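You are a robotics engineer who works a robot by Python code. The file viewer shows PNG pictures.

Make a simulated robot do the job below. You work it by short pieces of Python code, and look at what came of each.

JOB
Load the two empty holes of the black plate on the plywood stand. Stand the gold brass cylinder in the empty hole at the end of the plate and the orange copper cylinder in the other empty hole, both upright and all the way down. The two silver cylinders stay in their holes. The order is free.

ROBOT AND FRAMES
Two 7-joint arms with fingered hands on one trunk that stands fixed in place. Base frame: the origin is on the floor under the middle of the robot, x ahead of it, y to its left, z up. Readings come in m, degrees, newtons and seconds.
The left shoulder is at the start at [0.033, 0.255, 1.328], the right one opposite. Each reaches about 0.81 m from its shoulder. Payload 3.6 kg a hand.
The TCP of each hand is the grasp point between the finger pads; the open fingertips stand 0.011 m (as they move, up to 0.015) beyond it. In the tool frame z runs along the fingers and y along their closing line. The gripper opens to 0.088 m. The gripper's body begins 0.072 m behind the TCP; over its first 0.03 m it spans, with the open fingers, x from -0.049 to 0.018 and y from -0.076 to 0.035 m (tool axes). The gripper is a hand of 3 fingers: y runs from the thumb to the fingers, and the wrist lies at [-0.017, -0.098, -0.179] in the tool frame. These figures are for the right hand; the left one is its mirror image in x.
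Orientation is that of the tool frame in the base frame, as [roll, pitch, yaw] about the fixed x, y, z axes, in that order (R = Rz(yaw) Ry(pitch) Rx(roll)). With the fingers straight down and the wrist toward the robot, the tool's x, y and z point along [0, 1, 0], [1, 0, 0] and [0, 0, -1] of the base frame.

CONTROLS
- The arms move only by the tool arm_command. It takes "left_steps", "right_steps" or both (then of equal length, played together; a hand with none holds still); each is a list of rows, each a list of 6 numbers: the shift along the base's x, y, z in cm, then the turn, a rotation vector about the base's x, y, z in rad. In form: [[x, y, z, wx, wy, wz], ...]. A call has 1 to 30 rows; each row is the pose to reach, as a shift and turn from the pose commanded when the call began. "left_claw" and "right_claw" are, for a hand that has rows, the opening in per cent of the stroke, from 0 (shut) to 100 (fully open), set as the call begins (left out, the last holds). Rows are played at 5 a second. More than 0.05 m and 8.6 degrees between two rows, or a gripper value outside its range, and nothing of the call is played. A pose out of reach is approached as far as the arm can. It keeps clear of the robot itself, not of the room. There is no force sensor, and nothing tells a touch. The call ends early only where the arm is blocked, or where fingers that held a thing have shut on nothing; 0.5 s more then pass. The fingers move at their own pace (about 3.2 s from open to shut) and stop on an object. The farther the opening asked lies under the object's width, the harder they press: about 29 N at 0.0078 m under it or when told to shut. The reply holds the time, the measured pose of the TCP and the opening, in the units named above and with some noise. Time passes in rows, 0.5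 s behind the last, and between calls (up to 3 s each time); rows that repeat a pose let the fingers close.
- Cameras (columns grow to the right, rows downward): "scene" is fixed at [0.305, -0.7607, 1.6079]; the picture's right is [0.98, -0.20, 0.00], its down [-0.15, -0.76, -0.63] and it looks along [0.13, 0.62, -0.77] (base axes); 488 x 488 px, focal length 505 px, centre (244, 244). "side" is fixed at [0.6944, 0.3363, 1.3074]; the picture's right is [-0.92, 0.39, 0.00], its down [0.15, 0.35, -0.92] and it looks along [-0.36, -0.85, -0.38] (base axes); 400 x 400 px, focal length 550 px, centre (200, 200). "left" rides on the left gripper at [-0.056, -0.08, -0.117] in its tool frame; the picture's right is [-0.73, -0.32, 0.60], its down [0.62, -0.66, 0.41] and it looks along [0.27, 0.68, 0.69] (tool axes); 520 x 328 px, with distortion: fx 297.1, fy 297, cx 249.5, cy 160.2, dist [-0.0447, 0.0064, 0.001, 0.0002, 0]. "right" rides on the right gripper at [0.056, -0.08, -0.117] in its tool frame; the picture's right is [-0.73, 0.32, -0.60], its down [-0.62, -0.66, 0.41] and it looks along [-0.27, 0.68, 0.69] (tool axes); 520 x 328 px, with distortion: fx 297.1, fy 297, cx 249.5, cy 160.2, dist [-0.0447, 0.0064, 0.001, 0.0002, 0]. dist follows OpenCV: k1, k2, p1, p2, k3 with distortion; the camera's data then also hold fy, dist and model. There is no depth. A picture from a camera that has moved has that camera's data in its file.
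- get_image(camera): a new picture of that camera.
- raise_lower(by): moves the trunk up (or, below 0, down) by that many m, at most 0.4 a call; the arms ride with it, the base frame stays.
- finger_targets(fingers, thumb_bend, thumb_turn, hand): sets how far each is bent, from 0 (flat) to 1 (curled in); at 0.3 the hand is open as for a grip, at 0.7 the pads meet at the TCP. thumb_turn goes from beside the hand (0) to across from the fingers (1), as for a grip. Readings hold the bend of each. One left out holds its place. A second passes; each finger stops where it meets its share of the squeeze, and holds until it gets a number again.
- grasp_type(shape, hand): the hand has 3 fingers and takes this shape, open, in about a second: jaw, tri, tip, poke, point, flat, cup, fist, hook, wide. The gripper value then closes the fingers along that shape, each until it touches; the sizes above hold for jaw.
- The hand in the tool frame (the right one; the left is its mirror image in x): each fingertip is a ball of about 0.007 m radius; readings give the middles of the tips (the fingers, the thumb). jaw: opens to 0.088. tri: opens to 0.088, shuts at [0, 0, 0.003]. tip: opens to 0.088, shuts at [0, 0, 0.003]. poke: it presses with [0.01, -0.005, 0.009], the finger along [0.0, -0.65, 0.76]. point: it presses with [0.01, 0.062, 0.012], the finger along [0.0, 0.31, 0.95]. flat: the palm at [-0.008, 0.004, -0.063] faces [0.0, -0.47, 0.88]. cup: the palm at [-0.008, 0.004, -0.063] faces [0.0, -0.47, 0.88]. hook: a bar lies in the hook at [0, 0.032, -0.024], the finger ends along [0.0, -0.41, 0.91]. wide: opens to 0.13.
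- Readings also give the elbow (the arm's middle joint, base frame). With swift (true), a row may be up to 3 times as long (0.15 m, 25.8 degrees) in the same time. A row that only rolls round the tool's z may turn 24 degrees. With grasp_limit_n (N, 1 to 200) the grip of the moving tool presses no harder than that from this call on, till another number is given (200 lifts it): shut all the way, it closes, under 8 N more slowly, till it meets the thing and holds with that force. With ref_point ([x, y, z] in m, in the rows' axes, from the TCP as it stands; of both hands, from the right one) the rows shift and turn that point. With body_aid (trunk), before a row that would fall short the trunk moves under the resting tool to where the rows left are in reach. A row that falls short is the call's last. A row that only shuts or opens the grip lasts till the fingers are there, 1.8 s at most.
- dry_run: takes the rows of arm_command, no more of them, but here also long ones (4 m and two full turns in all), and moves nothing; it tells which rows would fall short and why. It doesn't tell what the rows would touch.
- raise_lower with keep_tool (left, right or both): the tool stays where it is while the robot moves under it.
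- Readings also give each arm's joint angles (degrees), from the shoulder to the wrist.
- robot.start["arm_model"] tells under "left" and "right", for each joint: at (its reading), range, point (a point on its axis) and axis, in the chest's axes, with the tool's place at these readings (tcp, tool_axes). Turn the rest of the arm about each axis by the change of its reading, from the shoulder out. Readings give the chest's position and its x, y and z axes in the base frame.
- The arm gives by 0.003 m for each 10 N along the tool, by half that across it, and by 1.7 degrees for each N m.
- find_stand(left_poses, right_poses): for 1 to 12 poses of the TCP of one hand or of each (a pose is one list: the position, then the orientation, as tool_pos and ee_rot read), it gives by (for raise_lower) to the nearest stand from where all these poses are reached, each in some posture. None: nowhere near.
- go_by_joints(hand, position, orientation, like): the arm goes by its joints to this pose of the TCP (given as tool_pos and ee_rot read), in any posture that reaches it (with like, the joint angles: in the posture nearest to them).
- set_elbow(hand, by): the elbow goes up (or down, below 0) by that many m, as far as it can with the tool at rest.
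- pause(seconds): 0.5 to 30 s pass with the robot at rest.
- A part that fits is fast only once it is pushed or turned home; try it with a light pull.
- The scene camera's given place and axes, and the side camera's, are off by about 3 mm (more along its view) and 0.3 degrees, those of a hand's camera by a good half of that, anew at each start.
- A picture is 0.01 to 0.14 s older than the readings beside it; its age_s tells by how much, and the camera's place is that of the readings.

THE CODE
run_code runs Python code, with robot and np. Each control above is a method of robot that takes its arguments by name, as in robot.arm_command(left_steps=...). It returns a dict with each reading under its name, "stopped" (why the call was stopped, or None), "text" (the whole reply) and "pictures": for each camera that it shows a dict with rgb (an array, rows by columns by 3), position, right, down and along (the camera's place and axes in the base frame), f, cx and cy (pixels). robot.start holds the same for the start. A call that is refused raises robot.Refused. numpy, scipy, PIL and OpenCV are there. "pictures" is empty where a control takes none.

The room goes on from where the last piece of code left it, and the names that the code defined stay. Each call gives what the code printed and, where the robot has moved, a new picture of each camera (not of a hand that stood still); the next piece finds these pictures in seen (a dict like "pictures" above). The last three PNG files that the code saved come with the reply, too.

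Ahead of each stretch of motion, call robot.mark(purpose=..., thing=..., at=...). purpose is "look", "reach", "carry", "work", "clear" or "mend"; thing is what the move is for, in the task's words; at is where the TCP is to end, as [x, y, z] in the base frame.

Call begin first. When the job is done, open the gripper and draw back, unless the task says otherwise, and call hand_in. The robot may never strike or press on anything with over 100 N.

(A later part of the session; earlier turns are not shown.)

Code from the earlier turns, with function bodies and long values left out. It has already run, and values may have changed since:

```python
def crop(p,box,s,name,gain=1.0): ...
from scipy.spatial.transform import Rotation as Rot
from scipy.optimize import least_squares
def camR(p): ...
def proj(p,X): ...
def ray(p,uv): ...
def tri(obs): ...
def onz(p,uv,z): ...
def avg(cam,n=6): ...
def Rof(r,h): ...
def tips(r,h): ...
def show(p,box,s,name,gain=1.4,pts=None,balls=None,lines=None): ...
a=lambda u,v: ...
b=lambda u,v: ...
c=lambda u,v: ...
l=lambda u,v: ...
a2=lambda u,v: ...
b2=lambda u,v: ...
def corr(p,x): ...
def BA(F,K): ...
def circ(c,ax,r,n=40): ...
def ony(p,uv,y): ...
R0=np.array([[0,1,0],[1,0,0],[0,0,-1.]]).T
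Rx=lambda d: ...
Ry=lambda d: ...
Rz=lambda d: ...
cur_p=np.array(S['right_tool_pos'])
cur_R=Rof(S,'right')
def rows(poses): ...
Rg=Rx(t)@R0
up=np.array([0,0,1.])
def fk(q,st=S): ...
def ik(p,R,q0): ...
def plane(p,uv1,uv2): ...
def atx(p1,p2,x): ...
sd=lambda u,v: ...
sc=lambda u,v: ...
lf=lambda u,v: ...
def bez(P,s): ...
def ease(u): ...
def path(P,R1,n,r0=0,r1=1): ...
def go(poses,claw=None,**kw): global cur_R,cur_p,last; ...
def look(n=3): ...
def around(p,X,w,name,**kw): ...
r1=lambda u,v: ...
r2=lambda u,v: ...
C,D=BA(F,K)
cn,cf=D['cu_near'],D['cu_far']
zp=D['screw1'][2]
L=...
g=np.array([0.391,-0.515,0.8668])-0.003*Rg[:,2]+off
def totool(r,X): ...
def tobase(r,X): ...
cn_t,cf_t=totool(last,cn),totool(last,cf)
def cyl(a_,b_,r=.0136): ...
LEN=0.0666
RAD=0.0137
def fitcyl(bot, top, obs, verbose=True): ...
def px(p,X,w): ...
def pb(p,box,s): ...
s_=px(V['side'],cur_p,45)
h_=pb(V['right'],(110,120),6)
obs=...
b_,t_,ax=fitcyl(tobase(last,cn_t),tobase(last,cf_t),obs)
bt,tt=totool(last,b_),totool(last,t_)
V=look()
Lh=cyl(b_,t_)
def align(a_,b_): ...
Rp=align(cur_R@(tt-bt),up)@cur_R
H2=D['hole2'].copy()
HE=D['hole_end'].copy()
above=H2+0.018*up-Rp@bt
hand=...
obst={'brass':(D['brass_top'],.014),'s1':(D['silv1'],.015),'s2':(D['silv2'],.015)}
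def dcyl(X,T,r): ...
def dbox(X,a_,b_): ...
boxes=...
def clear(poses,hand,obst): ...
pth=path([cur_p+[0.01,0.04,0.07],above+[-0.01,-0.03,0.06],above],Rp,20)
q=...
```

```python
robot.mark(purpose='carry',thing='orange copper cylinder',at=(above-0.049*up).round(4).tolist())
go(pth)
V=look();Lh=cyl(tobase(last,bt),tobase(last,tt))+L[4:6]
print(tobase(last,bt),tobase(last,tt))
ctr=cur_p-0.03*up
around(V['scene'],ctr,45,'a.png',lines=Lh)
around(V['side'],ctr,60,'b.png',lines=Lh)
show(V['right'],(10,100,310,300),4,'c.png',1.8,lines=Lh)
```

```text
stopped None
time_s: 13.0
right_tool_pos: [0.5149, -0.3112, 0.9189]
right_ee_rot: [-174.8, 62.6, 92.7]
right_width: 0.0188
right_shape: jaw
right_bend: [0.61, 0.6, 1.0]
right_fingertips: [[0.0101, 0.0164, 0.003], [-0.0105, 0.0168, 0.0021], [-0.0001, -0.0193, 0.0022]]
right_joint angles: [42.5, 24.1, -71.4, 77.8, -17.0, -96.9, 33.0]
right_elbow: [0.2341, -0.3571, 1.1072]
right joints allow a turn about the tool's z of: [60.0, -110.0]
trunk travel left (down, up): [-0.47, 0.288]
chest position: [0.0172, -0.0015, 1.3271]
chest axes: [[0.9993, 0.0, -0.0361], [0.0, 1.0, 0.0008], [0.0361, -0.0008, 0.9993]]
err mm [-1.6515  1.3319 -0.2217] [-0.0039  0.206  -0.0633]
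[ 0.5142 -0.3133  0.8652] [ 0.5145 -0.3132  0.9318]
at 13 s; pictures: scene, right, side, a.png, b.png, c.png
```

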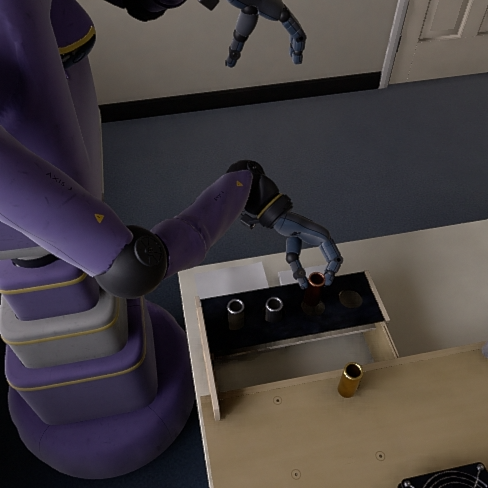

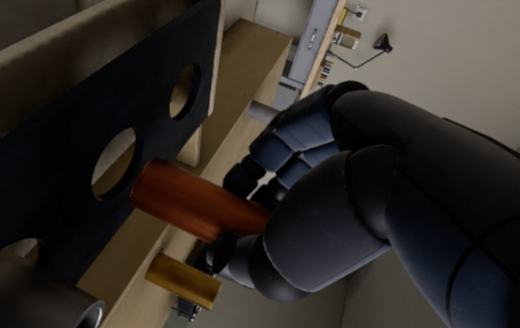

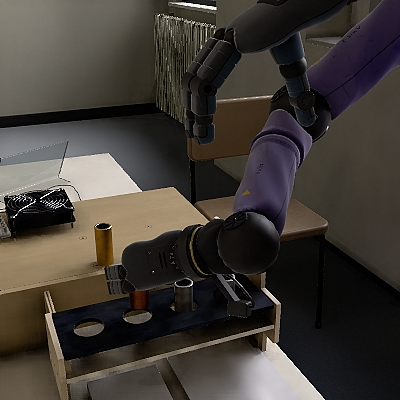

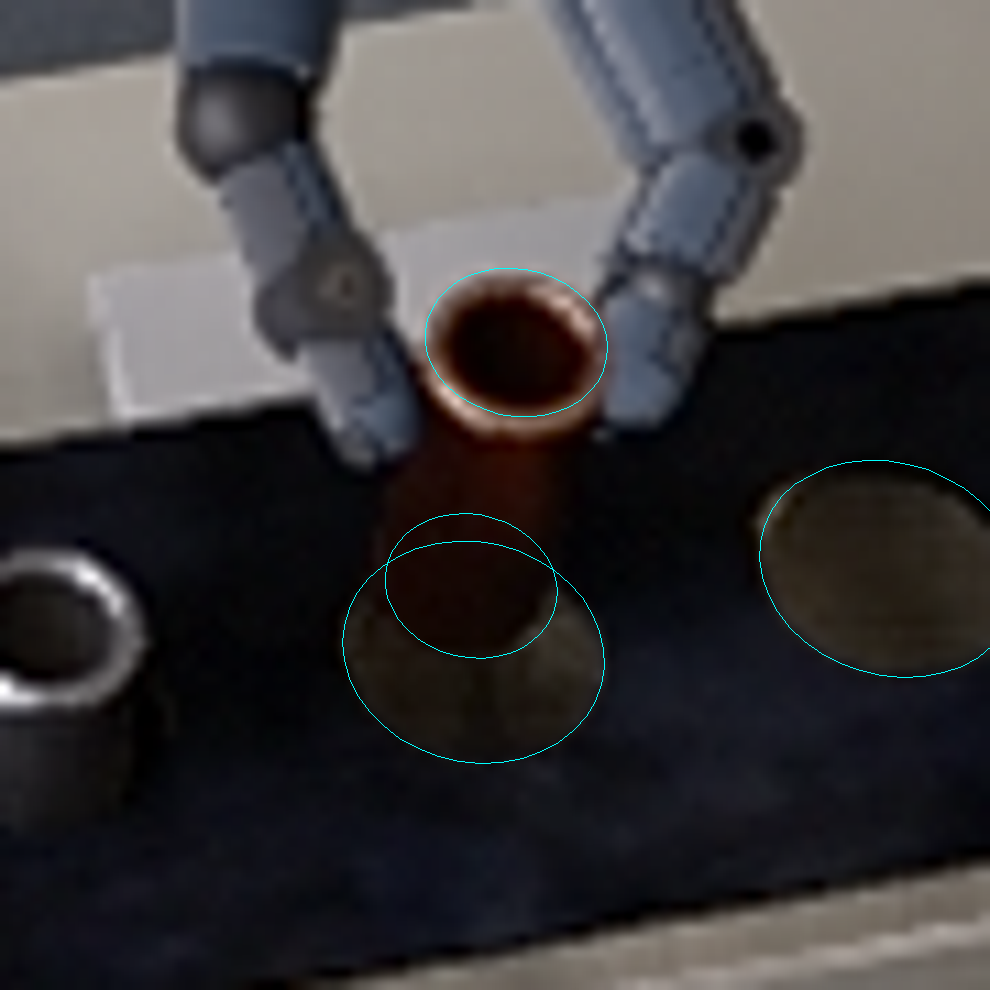

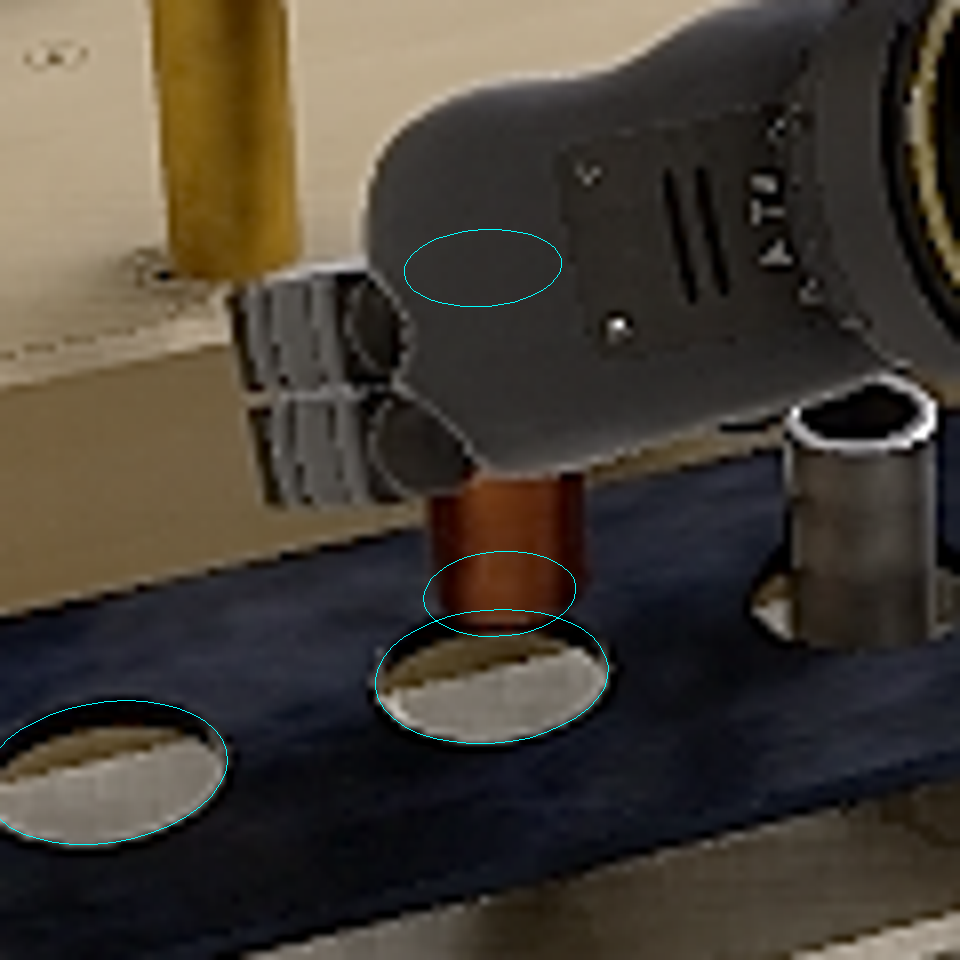

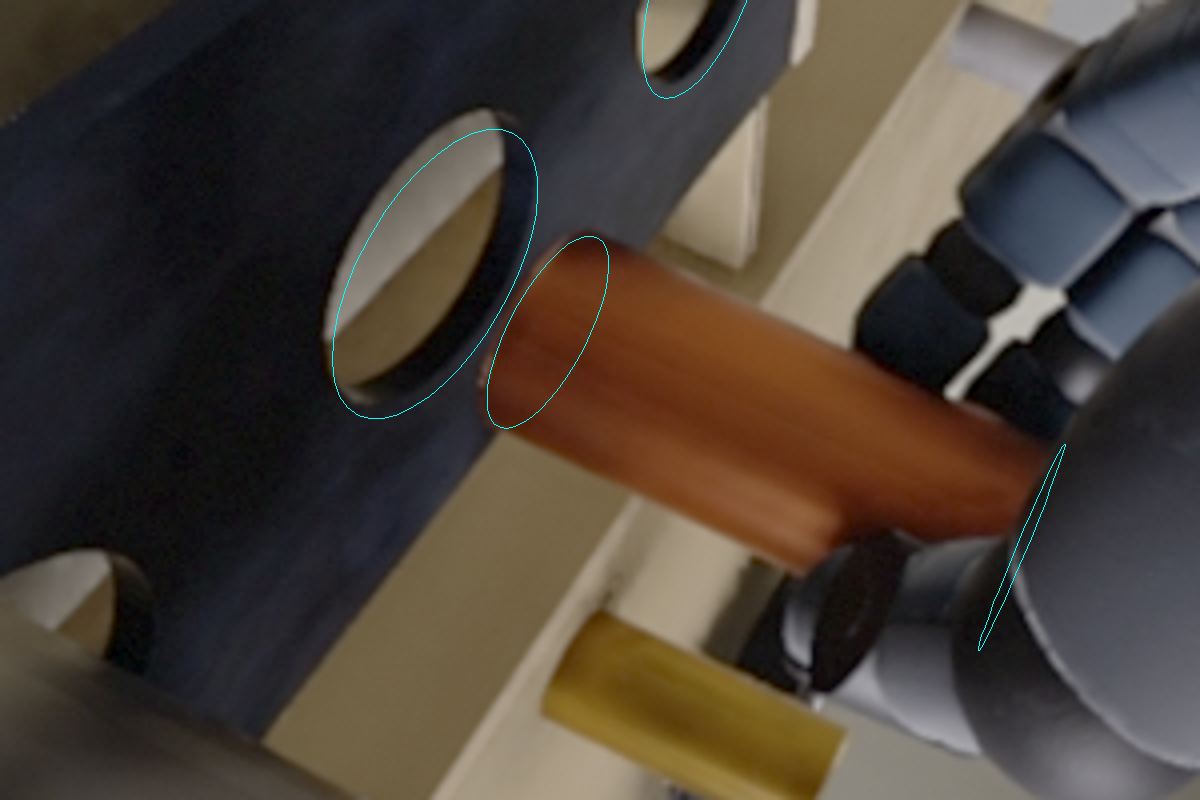

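```python
def rimd(p,c_,ax,r,uv):
    q=proj(p,circ(c_,ax,r,200));e=q[1:]-q[:-1];w=uv-q[:-1]
    s=np.clip((w*e).sum(1)/(e*e).sum(1),0,1);dd=np.linalg.norm(w-s[:,None]*e,axis=1);i=dd.argmin()
    return dd[i]*np.sign(e[i,0]*w[i,1]-e[i,1]*w[i,0])
def reloc(p,rims,pts):
    def mk(v): q=dict(p);q['position']=p['position']+v;return q
    def res(v):
        q=mk(v);return np.r_[[rimd(q,c_,up,r,uv) for c_,r,uv in rims],np.ravel([proj(q,X)[0]-uv for X,uv in pts]),v/0.004]
    s=least_squares(res,np.zeros(3),x_scale=.001);print('reloc',s.x,s.fun.round(1));return mk(s.x)
U=lambda x,y:np.array([10+x/4,100+y/4])
hc=reloc(V['right'],[(H2,.0208,U(485,109)),(H2,.0208,U(325,340)),(H2,.0208,U(367,404)),(H2,.0208,U(390,183)),(HE,.0208,U(636,30))],[(D['brass_top'],U(822,780)),(np.r_[D['brass_top'][:2],zp],U(577,663))])
a_=px(V['scene'],ctr,45);s_=px(V['side'],ctr,60);h_=pb(hc,(10,100),4)
obs=[a_('tc',513,351),a_('b',480,660),s_('s',429,510),s_('s',585,510),s_('b',505,628),h_('s',680,265),h_('s',840,345),h_('s',520,440),h_('s',785,568),h_('b',540,260),h_('b',483,370)]
b_,t_,ax=fitcyl(tobase(last,bt),tobase(last,tt),obs);print(b_,t_,ax,H2-b_)
```

```text
reloc [-0.0019 -0.0002  0.0024] [ 1.2  0.5  1.4 -0.7  0.   0.4  1.3 -0.4  0.1 -0.5 -0.1  0.6]
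res [ 0.  -0.2  0.   0.9 -0.   0.1  0.   1.3  0.3  0.9  0.7  0.  -0.1]
[ 0.5122 -0.3121  0.8664] [ 0.5128 -0.3155  0.9329] [ 0.0093 -0.0506  0.9987] [ 0.0039 -0.0024 -0.019 ]
at 13 s; pictures: none, as the robot has not moved
```

```python
b_=np.array([0.5123,-0.3125,0.8658])
dR=Rx(-1.6)
tgt=np.array([H2[0]+0.0005,H2[1]-0.0004,0.8163])
p1=tgt+dR@(cur_p-b_)
robot.mark(purpose='carry',thing='orange copper cylinder',at=p1.round(4).tolist())
go(path([p1+0.042*up,p1+0.02*up,p1],dR@cur_R,8,0,0.5))
V=look();Lh=cyl(np.r_[H2[:2],0.8165],np.r_[H2[:2],0.8165+LEN])+L[4:6]
ctr=H2+0.015*up
around(V['scene'],ctr,45,'a.png',gain=1.7,lines=Lh)
around(V['side'],ctr,60,'b.png',gain=1.7,lines=Lh)
show(V['right'],(10,100,310,300),4,'c.png',1.8,lines=Lh)
```

```text
stopped None
time_s: 14.8
right_tool_pos: [0.5187, -0.3119, 0.8713]
right_ee_rot: [-174.5, 63.9, 93.1]
right_width: 0.0188
right_shape: jaw
right_bend: [0.61, 0.6, 1.0]
right_fingertips: [[0.0101, 0.0164, 0.003], [-0.0105, 0.0168, 0.0021], [-0.0001, -0.0193, 0.0022]]
right_joint angles: [41.7, 18.6, -74.2, 63.2, -18.7, -89.6, 38.7]
right_elbow: [0.2316, -0.3278, 1.0981]
right joints allow a turn about the tool's z of: [40.0, -90.0]
trunk travel left (down, up): [-0.47, 0.288]
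chest position: [0.0172, -0.0015, 1.3274]
chest axes: [[0.9994, 0.0, -0.036], [0.0, 1.0, 0.0008], [0.036, -0.0008, 0.9994]]
err mm [-2.1212  1.6232  1.6982] [0.2906 0.2752 0.0626]
at 15 s; pictures: scene, right, side, a.png, b.png, c.png
```

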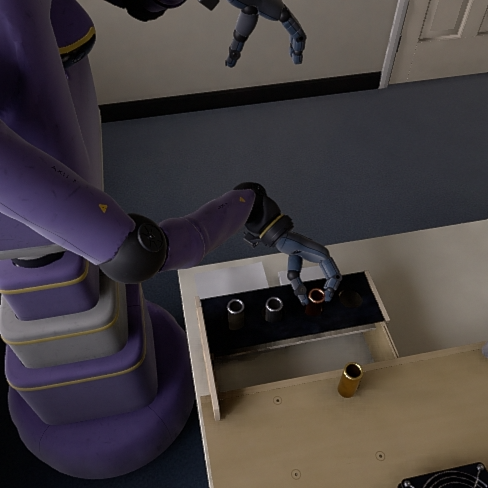

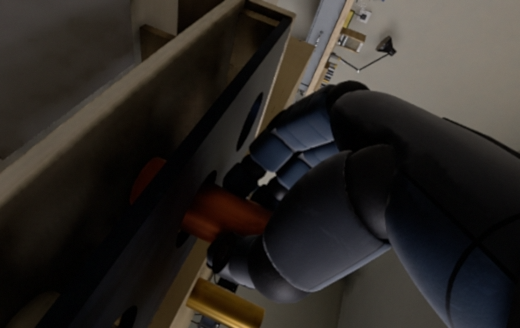

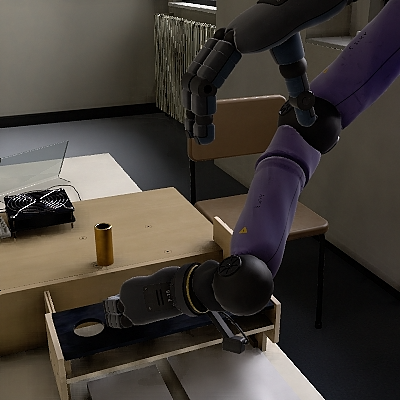

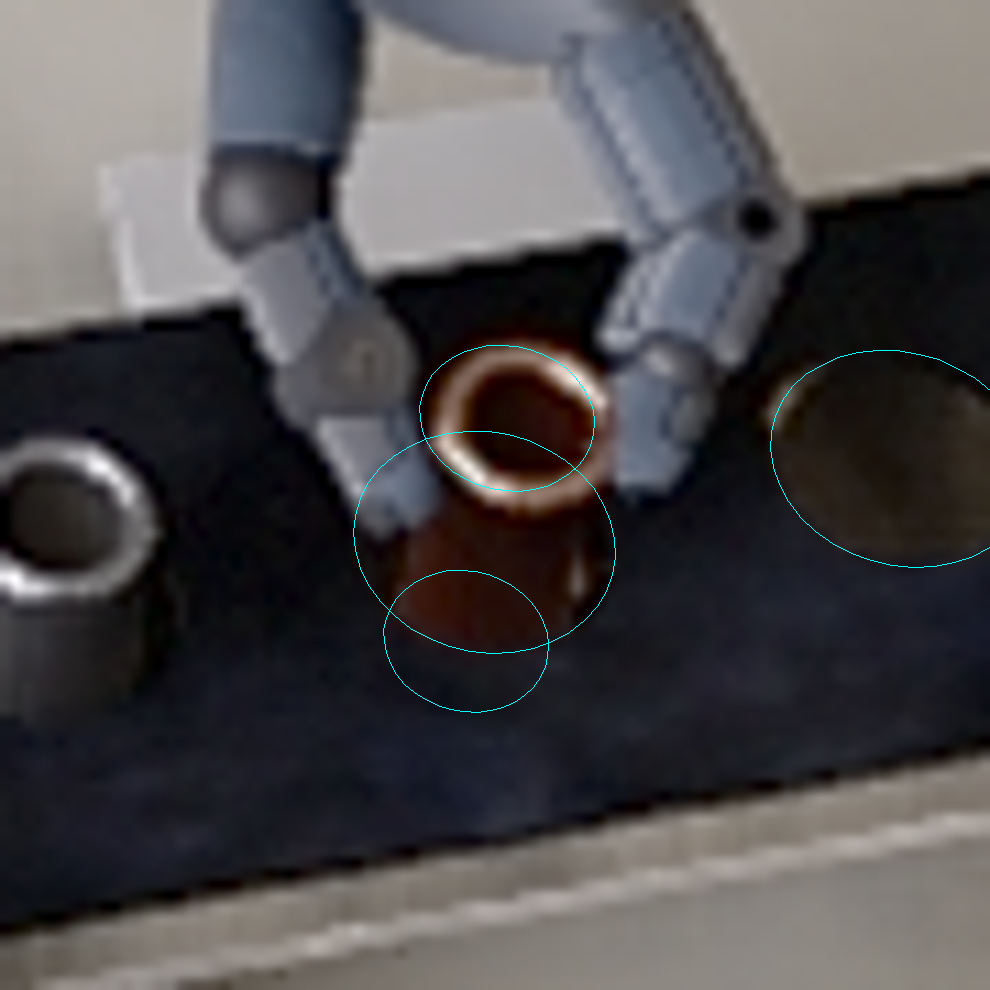

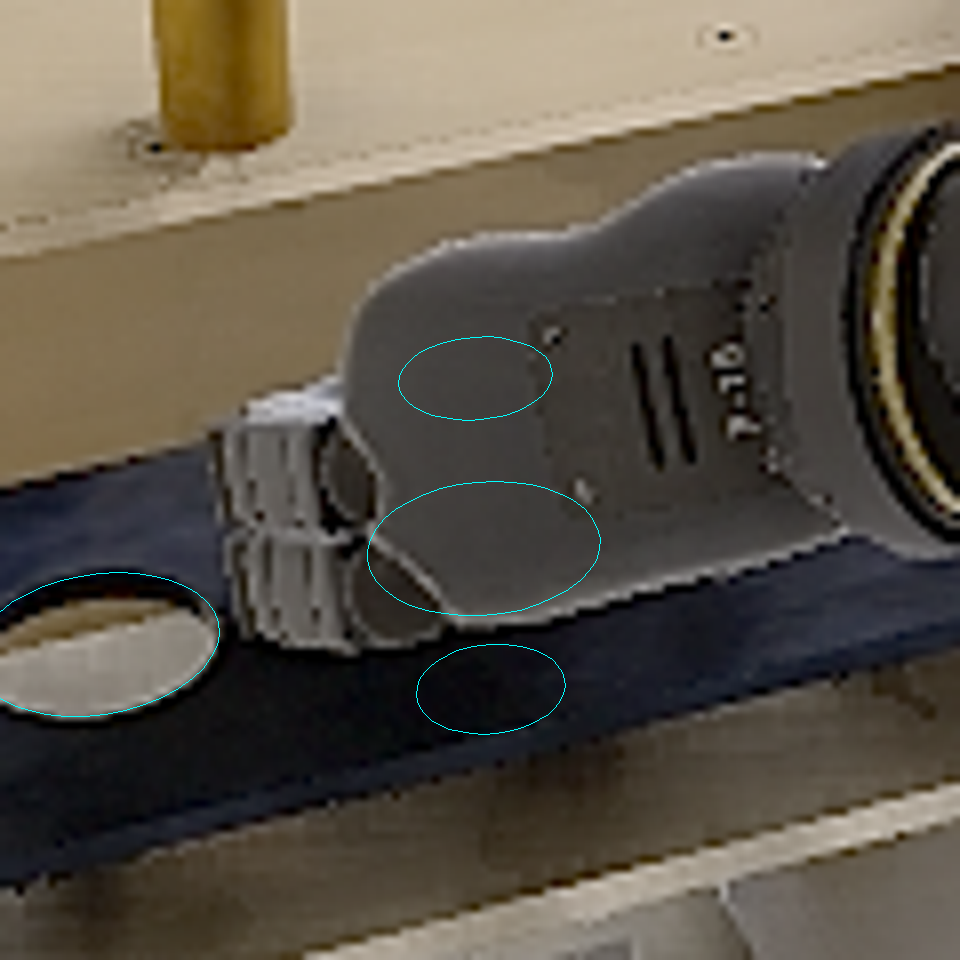

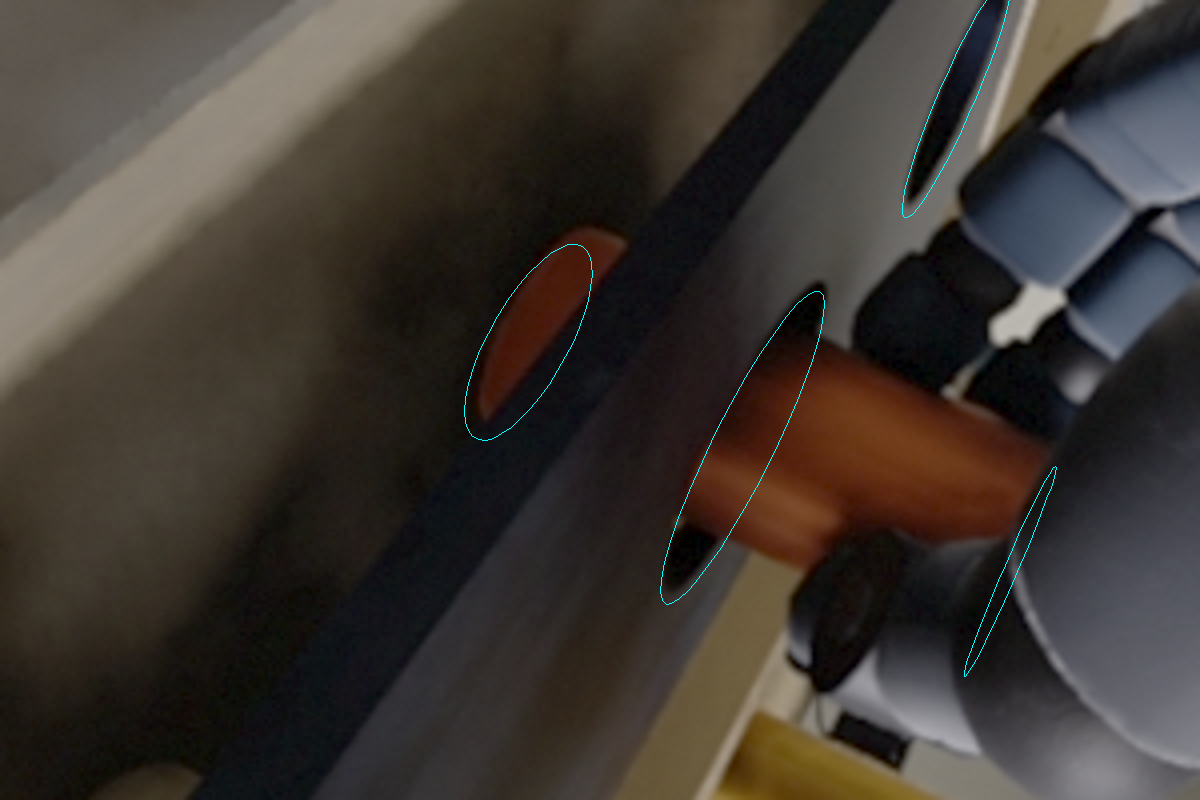

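```python
robot.mark(purpose='clear',thing='orange copper cylinder',at=(cur_p+[0,0,0.05]).round(4).tolist())
go([(cur_p,cur_R)],claw=55)
V=look()
around(V['scene'],ctr,45,'a.png',gain=1.7,lines=Lh)
show(V['right'],(10,100,310,300),4,'c.png',1.8,lines=Lh)
BT=D['brass_top']
gb=np.array([BT[0]-0.001,BT[1],BT[2]-0.013])+[0.0015,-0.0013,-0.0007]
preb=gb+0.04*up
pth=path([cur_p+[0,0.02,0.09],cur_p+[0,-0.06,0.11],preb+0.06*up,preb],R0,18,0.15,0.9)
hand2=dict(hand,tip=([.01,.032,.002],.009),tip2=([-.01,.032,.002],.009),tt=([0,-.032,.002],.009),thumb=([0,-.036,-.015],.012),pip1=([.01,.052,-.022],.012),pip2=([-.01,.052,-.022],.012))
obst['cu']=(np.array([0.518,-0.315,0.8835]),.014)
clear(pth,hand2,obst)
print(robot.dry_run(right_steps=rows(pth))['text'])
```

```text
stopped None
time_s: 16.1
right_tool_pos: [0.5188, -0.3122, 0.8713]
right_ee_rot: [-174.5, 63.9, 93.1]
right_width: 0.0479
right_shape: jaw
right_bend: [0.48, 0.5, 1.0]
right_fingertips: [[0.0101, 0.0325, 0.004], [-0.0094, 0.0317, 0.0039], [-0.0006, -0.0328, 0.0015]]
right_joint angles: [41.7, 18.6, -74.2, 63.2, -18.7, -89.5, 38.7]
right_elbow: [0.2337, -0.3299, 1.0982]
right joints allow a turn about the tool's z of: [40.0, -90.0]
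trunk travel left (down, up): [-0.47, 0.288]
chest position: [0.017, -0.0014, 1.3274]
chest axes: [[0.9994, 0.0, -0.0359], [0.0, 1.0, 0.0007], [0.0359, -0.0007, 0.9994]]
err mm [-2.0212  1.3232  1.6982] [0.2906 0.2752 0.0626]
[(('tip', 'plate'), 0.005), (('tt', 'cu'), 0.006), (('thumb', 'cu'), 0.011), (('tip', 'cu'), 0.012), (('pip1', 'plate'), 0.012), (('tip2', 'cu'), 0.012), (('tt', 'plate'), 0.017), (('thumb', 's2'), 0.02), (('tt', 'brass'), 0.021)]
every row is in reach
right fingertips at the last pose, as now bent (base frame): [[0.552, -0.465, 0.943], [0.552, -0.485, 0.943], [0.487, -0.476, 0.945]]
at 16 s; pictures: scene, right, side, a.png, c.png
```

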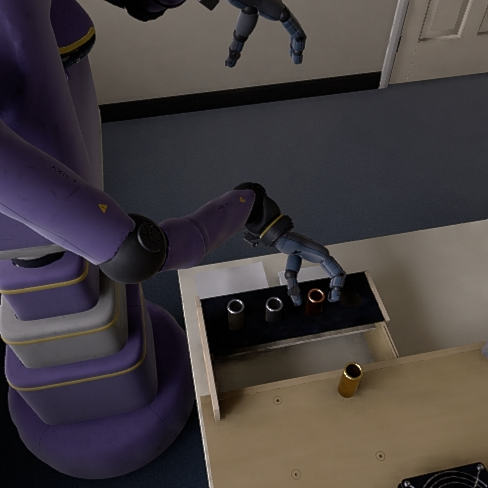

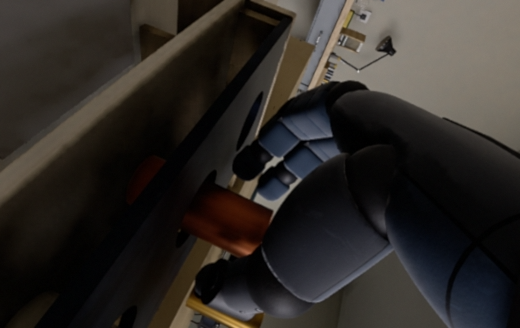

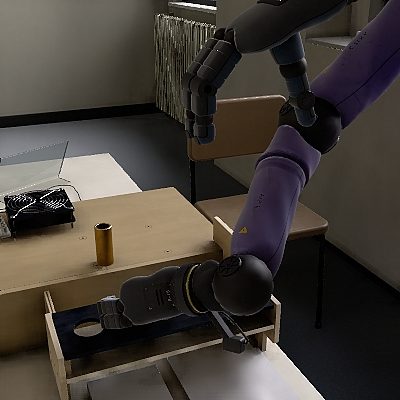

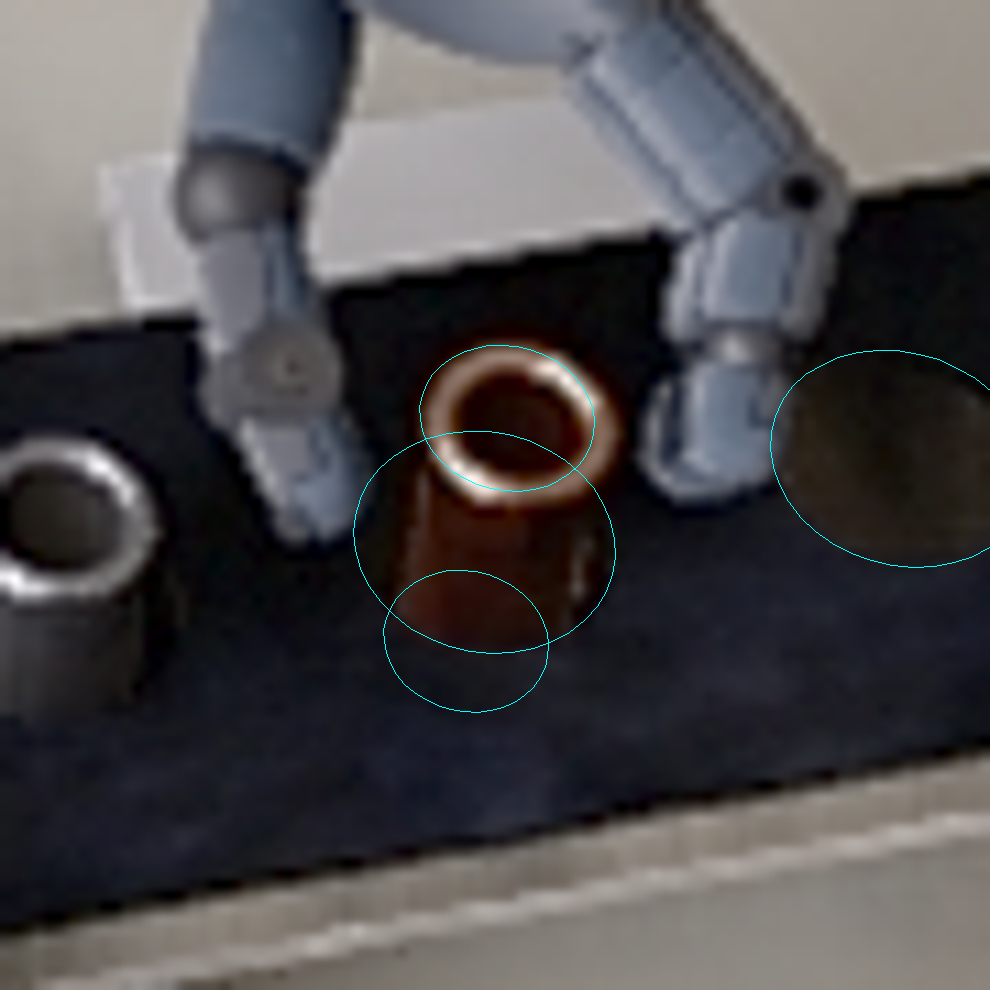

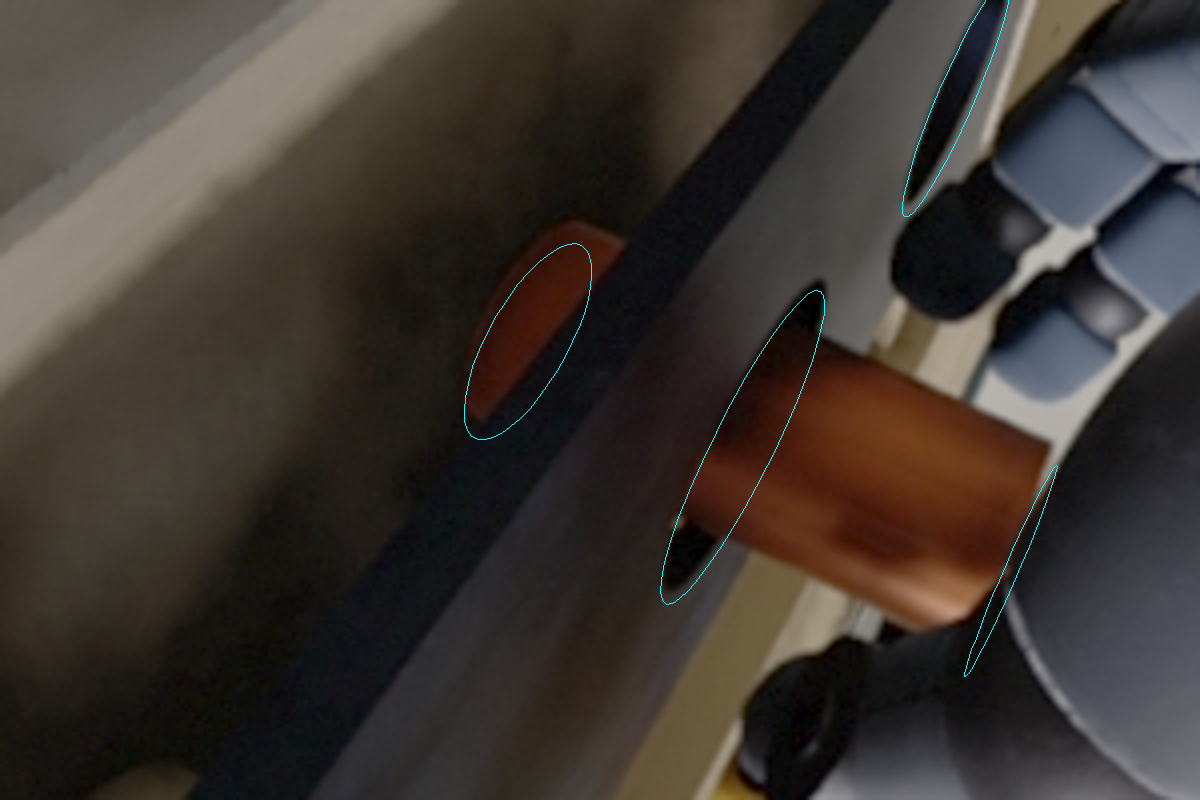

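```python
pth=path([cur_p+[0.004,0.02,0.09],cur_p+[0.003,-0.06,0.11],preb+0.06*up,preb],R0,18,0.15,0.9)
robot.mark(purpose='reach',thing='gold brass cylinder',at=gb.round(4).tolist())
go(pth,claw=62)
V=look();B=tips(last,'right');print(B)
around(V['scene'],BT,60,'a.png',balls=B,lines=L[2:])
show(V['side'],(50,160,240,350),5,'b.png',balls=B,lines=L[2:])
show(V['right'],(0,0,330,328),3,'c.png',balls=B,lines=L[2:])
```

```text
stopped None
time_s: 20.2
right_tool_pos: [0.5196, -0.4768, 0.9469]
right_ee_rot: [179.8, -0.2, 89.9]
right_width: 0.0528
right_shape: jaw
right_bend: [0.45, 0.47, 1.0]
right_fingertips: [[0.0098, 0.0344, 0.0041], [-0.0103, 0.0344, 0.0039], [0.0005, -0.035, 0.0022]]
right_joint angles: [31.3, 60.1, -39.6, 80.9, 56.3, -43.8, 14.8]
right_elbow: [0.1363, -0.5185, 1.1897]
right joints allow a turn about the tool's z of: [140.0, -70.0]
trunk travel left (down, up): [-0.47, 0.288]
chest position: [0.0159, -0.0013, 1.3297]
chest axes: [[0.9994, 0.0, -0.0356], [0.0, 1.0, 0.0016], [0.0356, -0.0016, 0.9994]]
err mm [-3.002   0.9306  0.827 ] [ 0.1998 -0.2002 -0.1003]
[[ 0.554  -0.467   0.943 ]
 [ 0.554  -0.4871  0.9431]
 [ 0.4846 -0.4762  0.9446]]
at 20 s; pictures: scene, right, side, a.png, b.png, c.png
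```

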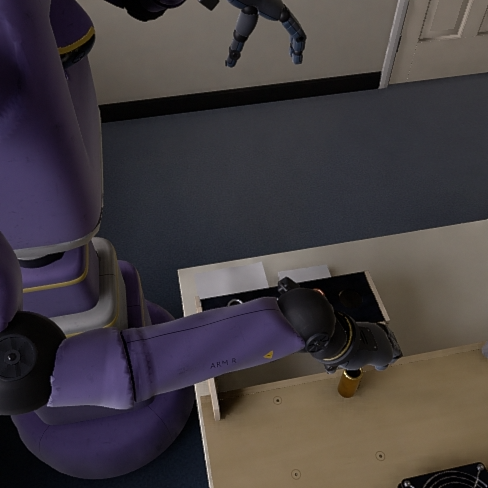

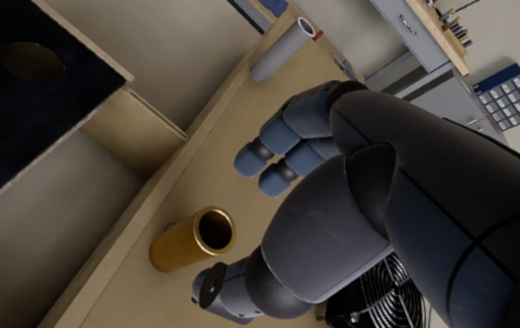

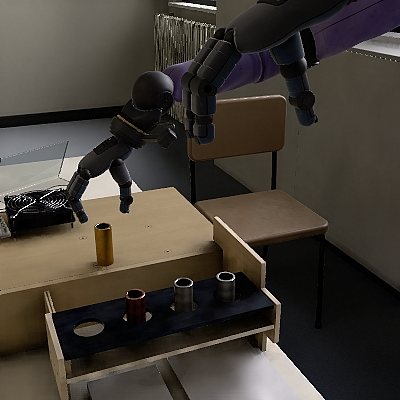

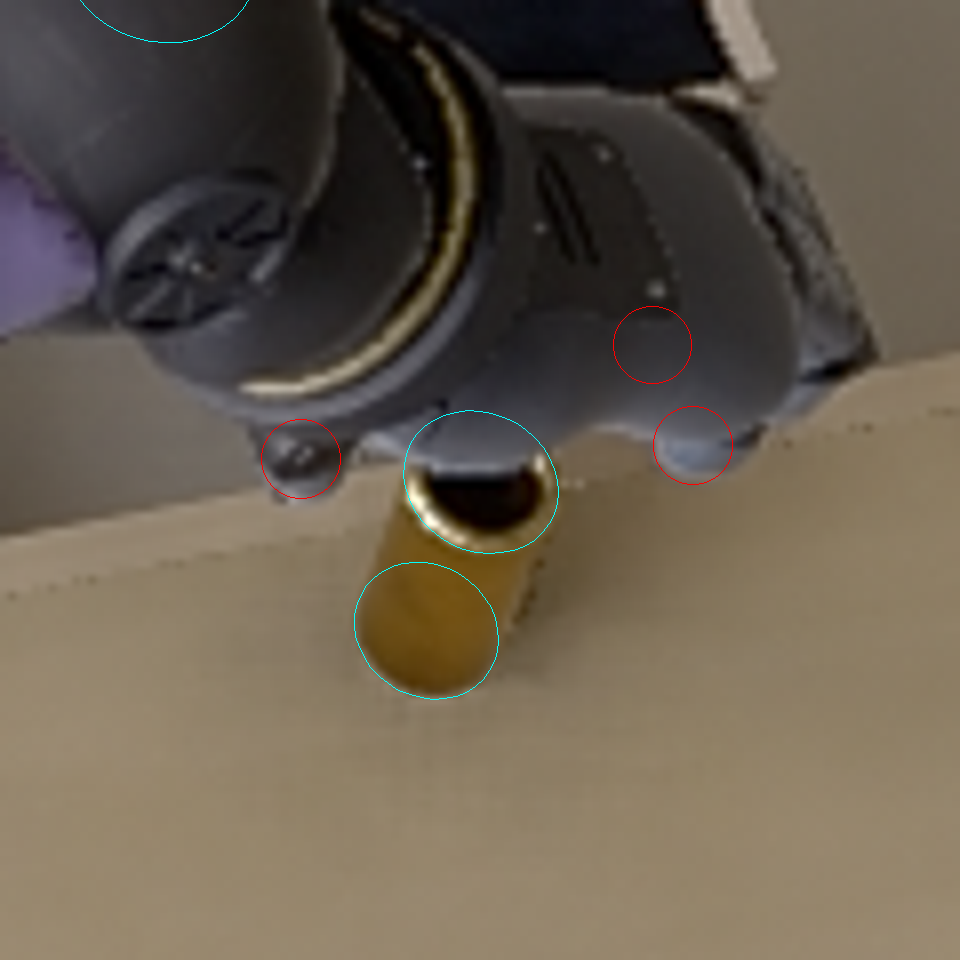

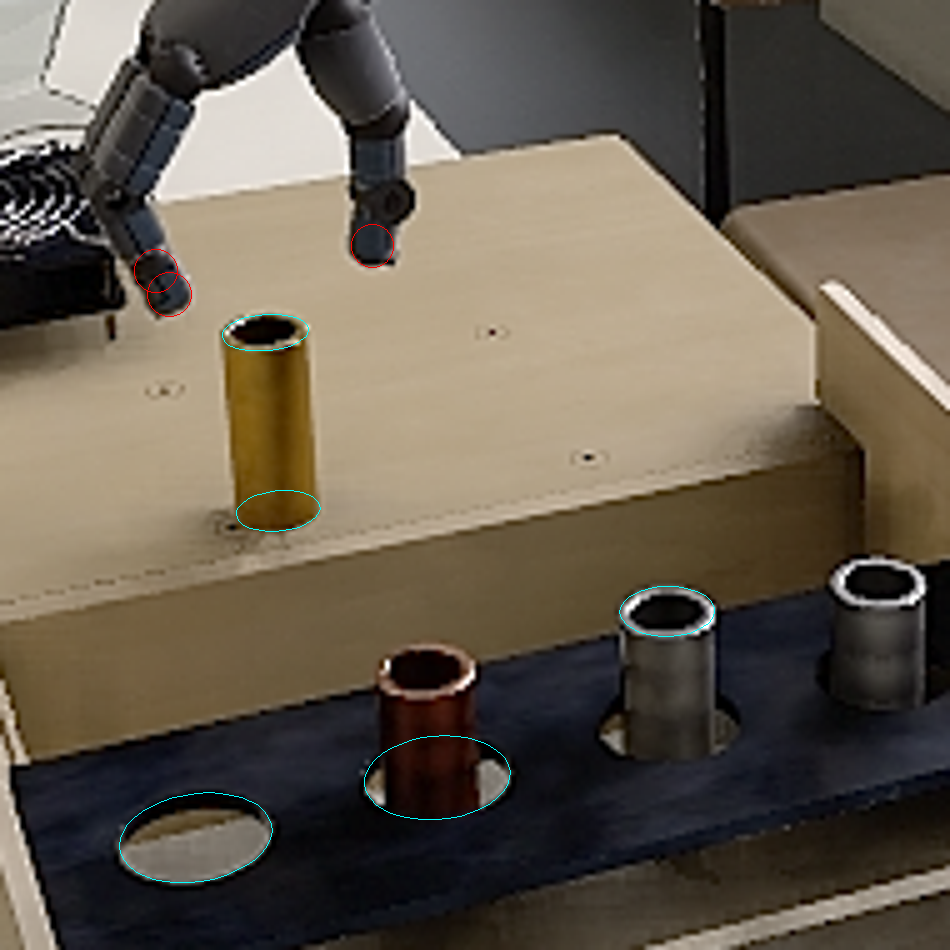

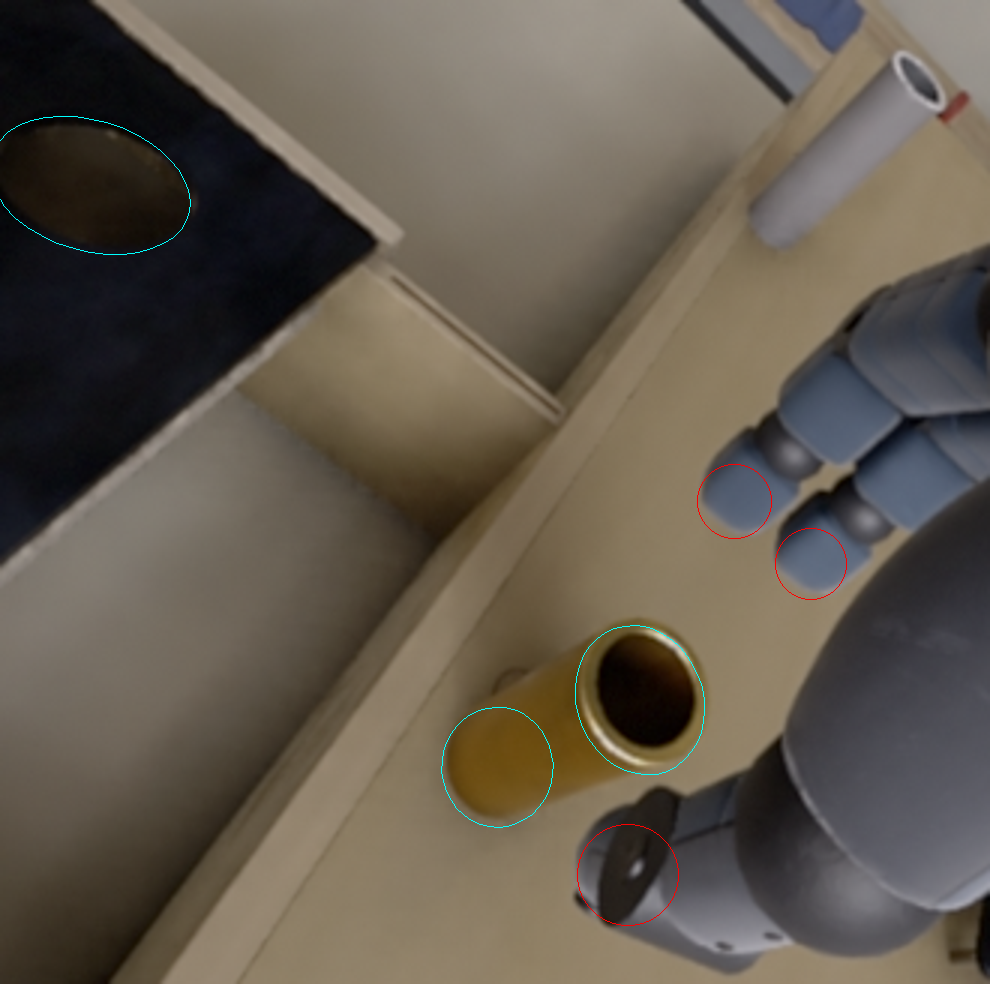

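```python
gb=gb+[0.0008,-0.0003,0]
robot.mark(purpose='reach',thing='gold brass cylinder',at=gb.round(4).tolist())
go(path([gb],R0,4))
if last['stopped'] is None: go([(gb,R0)],claw=12)
V=look();B=tips(last,'right');print(B)
around(V['side'],BT-0.02*up,45,'b.png',balls=B,lines=L[2:])
show(V['right'],(110,120,310,300),6,'c.png',1.8,lines=L[2:])
```

```text
stopped None
time_s: 21.3
right_tool_pos: [0.5203, -0.4767, 0.9056]
right_ee_rot: [179.8, -0.2, 89.9]
right_width: 0.0528
right_shape: jaw
right_bend: [0.45, 0.47, 1.0]
right_fingertips: [[0.0098, 0.0344, 0.0041], [-0.0103, 0.0344, 0.0039], [0.0005, -0.035, 0.0022]]
right_joint angles: [31.2, 56.6, -42.7, 74.3, 56.1, -38.3, 12.4]
right_elbow: [0.1434, -0.5036, 1.173]
right joints allow a turn about the tool's z of: [120.0, -60.0]
trunk travel left (down, up): [-0.47, 0.288]
chest position: [0.016, -0.0013, 1.3294]
chest axes: [[0.9994, 0.0, -0.0358], [0.0, 1.0, 0.0016], [0.0358, -0.0016, 0.9994]]
err mm [-3.102   1.3306 -0.473 ] [ 0.1998 -0.2002 -0.1003]
stopped None
time_s: 22.8
right_tool_pos: [0.5202, -0.4768, 0.9056]
right_ee_rot: [179.8, -0.2, 89.9]
right_width: 0.0157
right_shape: jaw
right_bend: [0.63, 0.62, 1.0]
right_fingertips: [[0.0096, 0.0149, 0.0033], [-0.0105, 0.015, 0.003], [-0.001, -0.0192, 0.0018]]
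right_joint angles: [31.2, 56.6, -42.6, 74.4, 56.0, -38.3, 12.5]
right_elbow: [0.1439, -0.5021, 1.1757]
right joints allow a turn about the tool's z of: [120.0, -60.0]
trunk travel left (down, up): [-0.47, 0.288]
chest position: [0.016, -0.0014, 1.3294]
chest axes: [[0.9994, 0.0001, -0.0358], [0.0, 1.0, 0.0016], [0.0358, -0.0016, 0.9994]]
err mm [-3.202   1.2306 -0.473 ] [ 0.1998 -0.2002 -0.1003]
[[ 0.5351 -0.4672  0.9024]
 [ 0.5352 -0.4873  0.9026]
 [ 0.501  -0.4778  0.9037]]
at 23 s; pictures: scene, right, side, b.png, c.png
```

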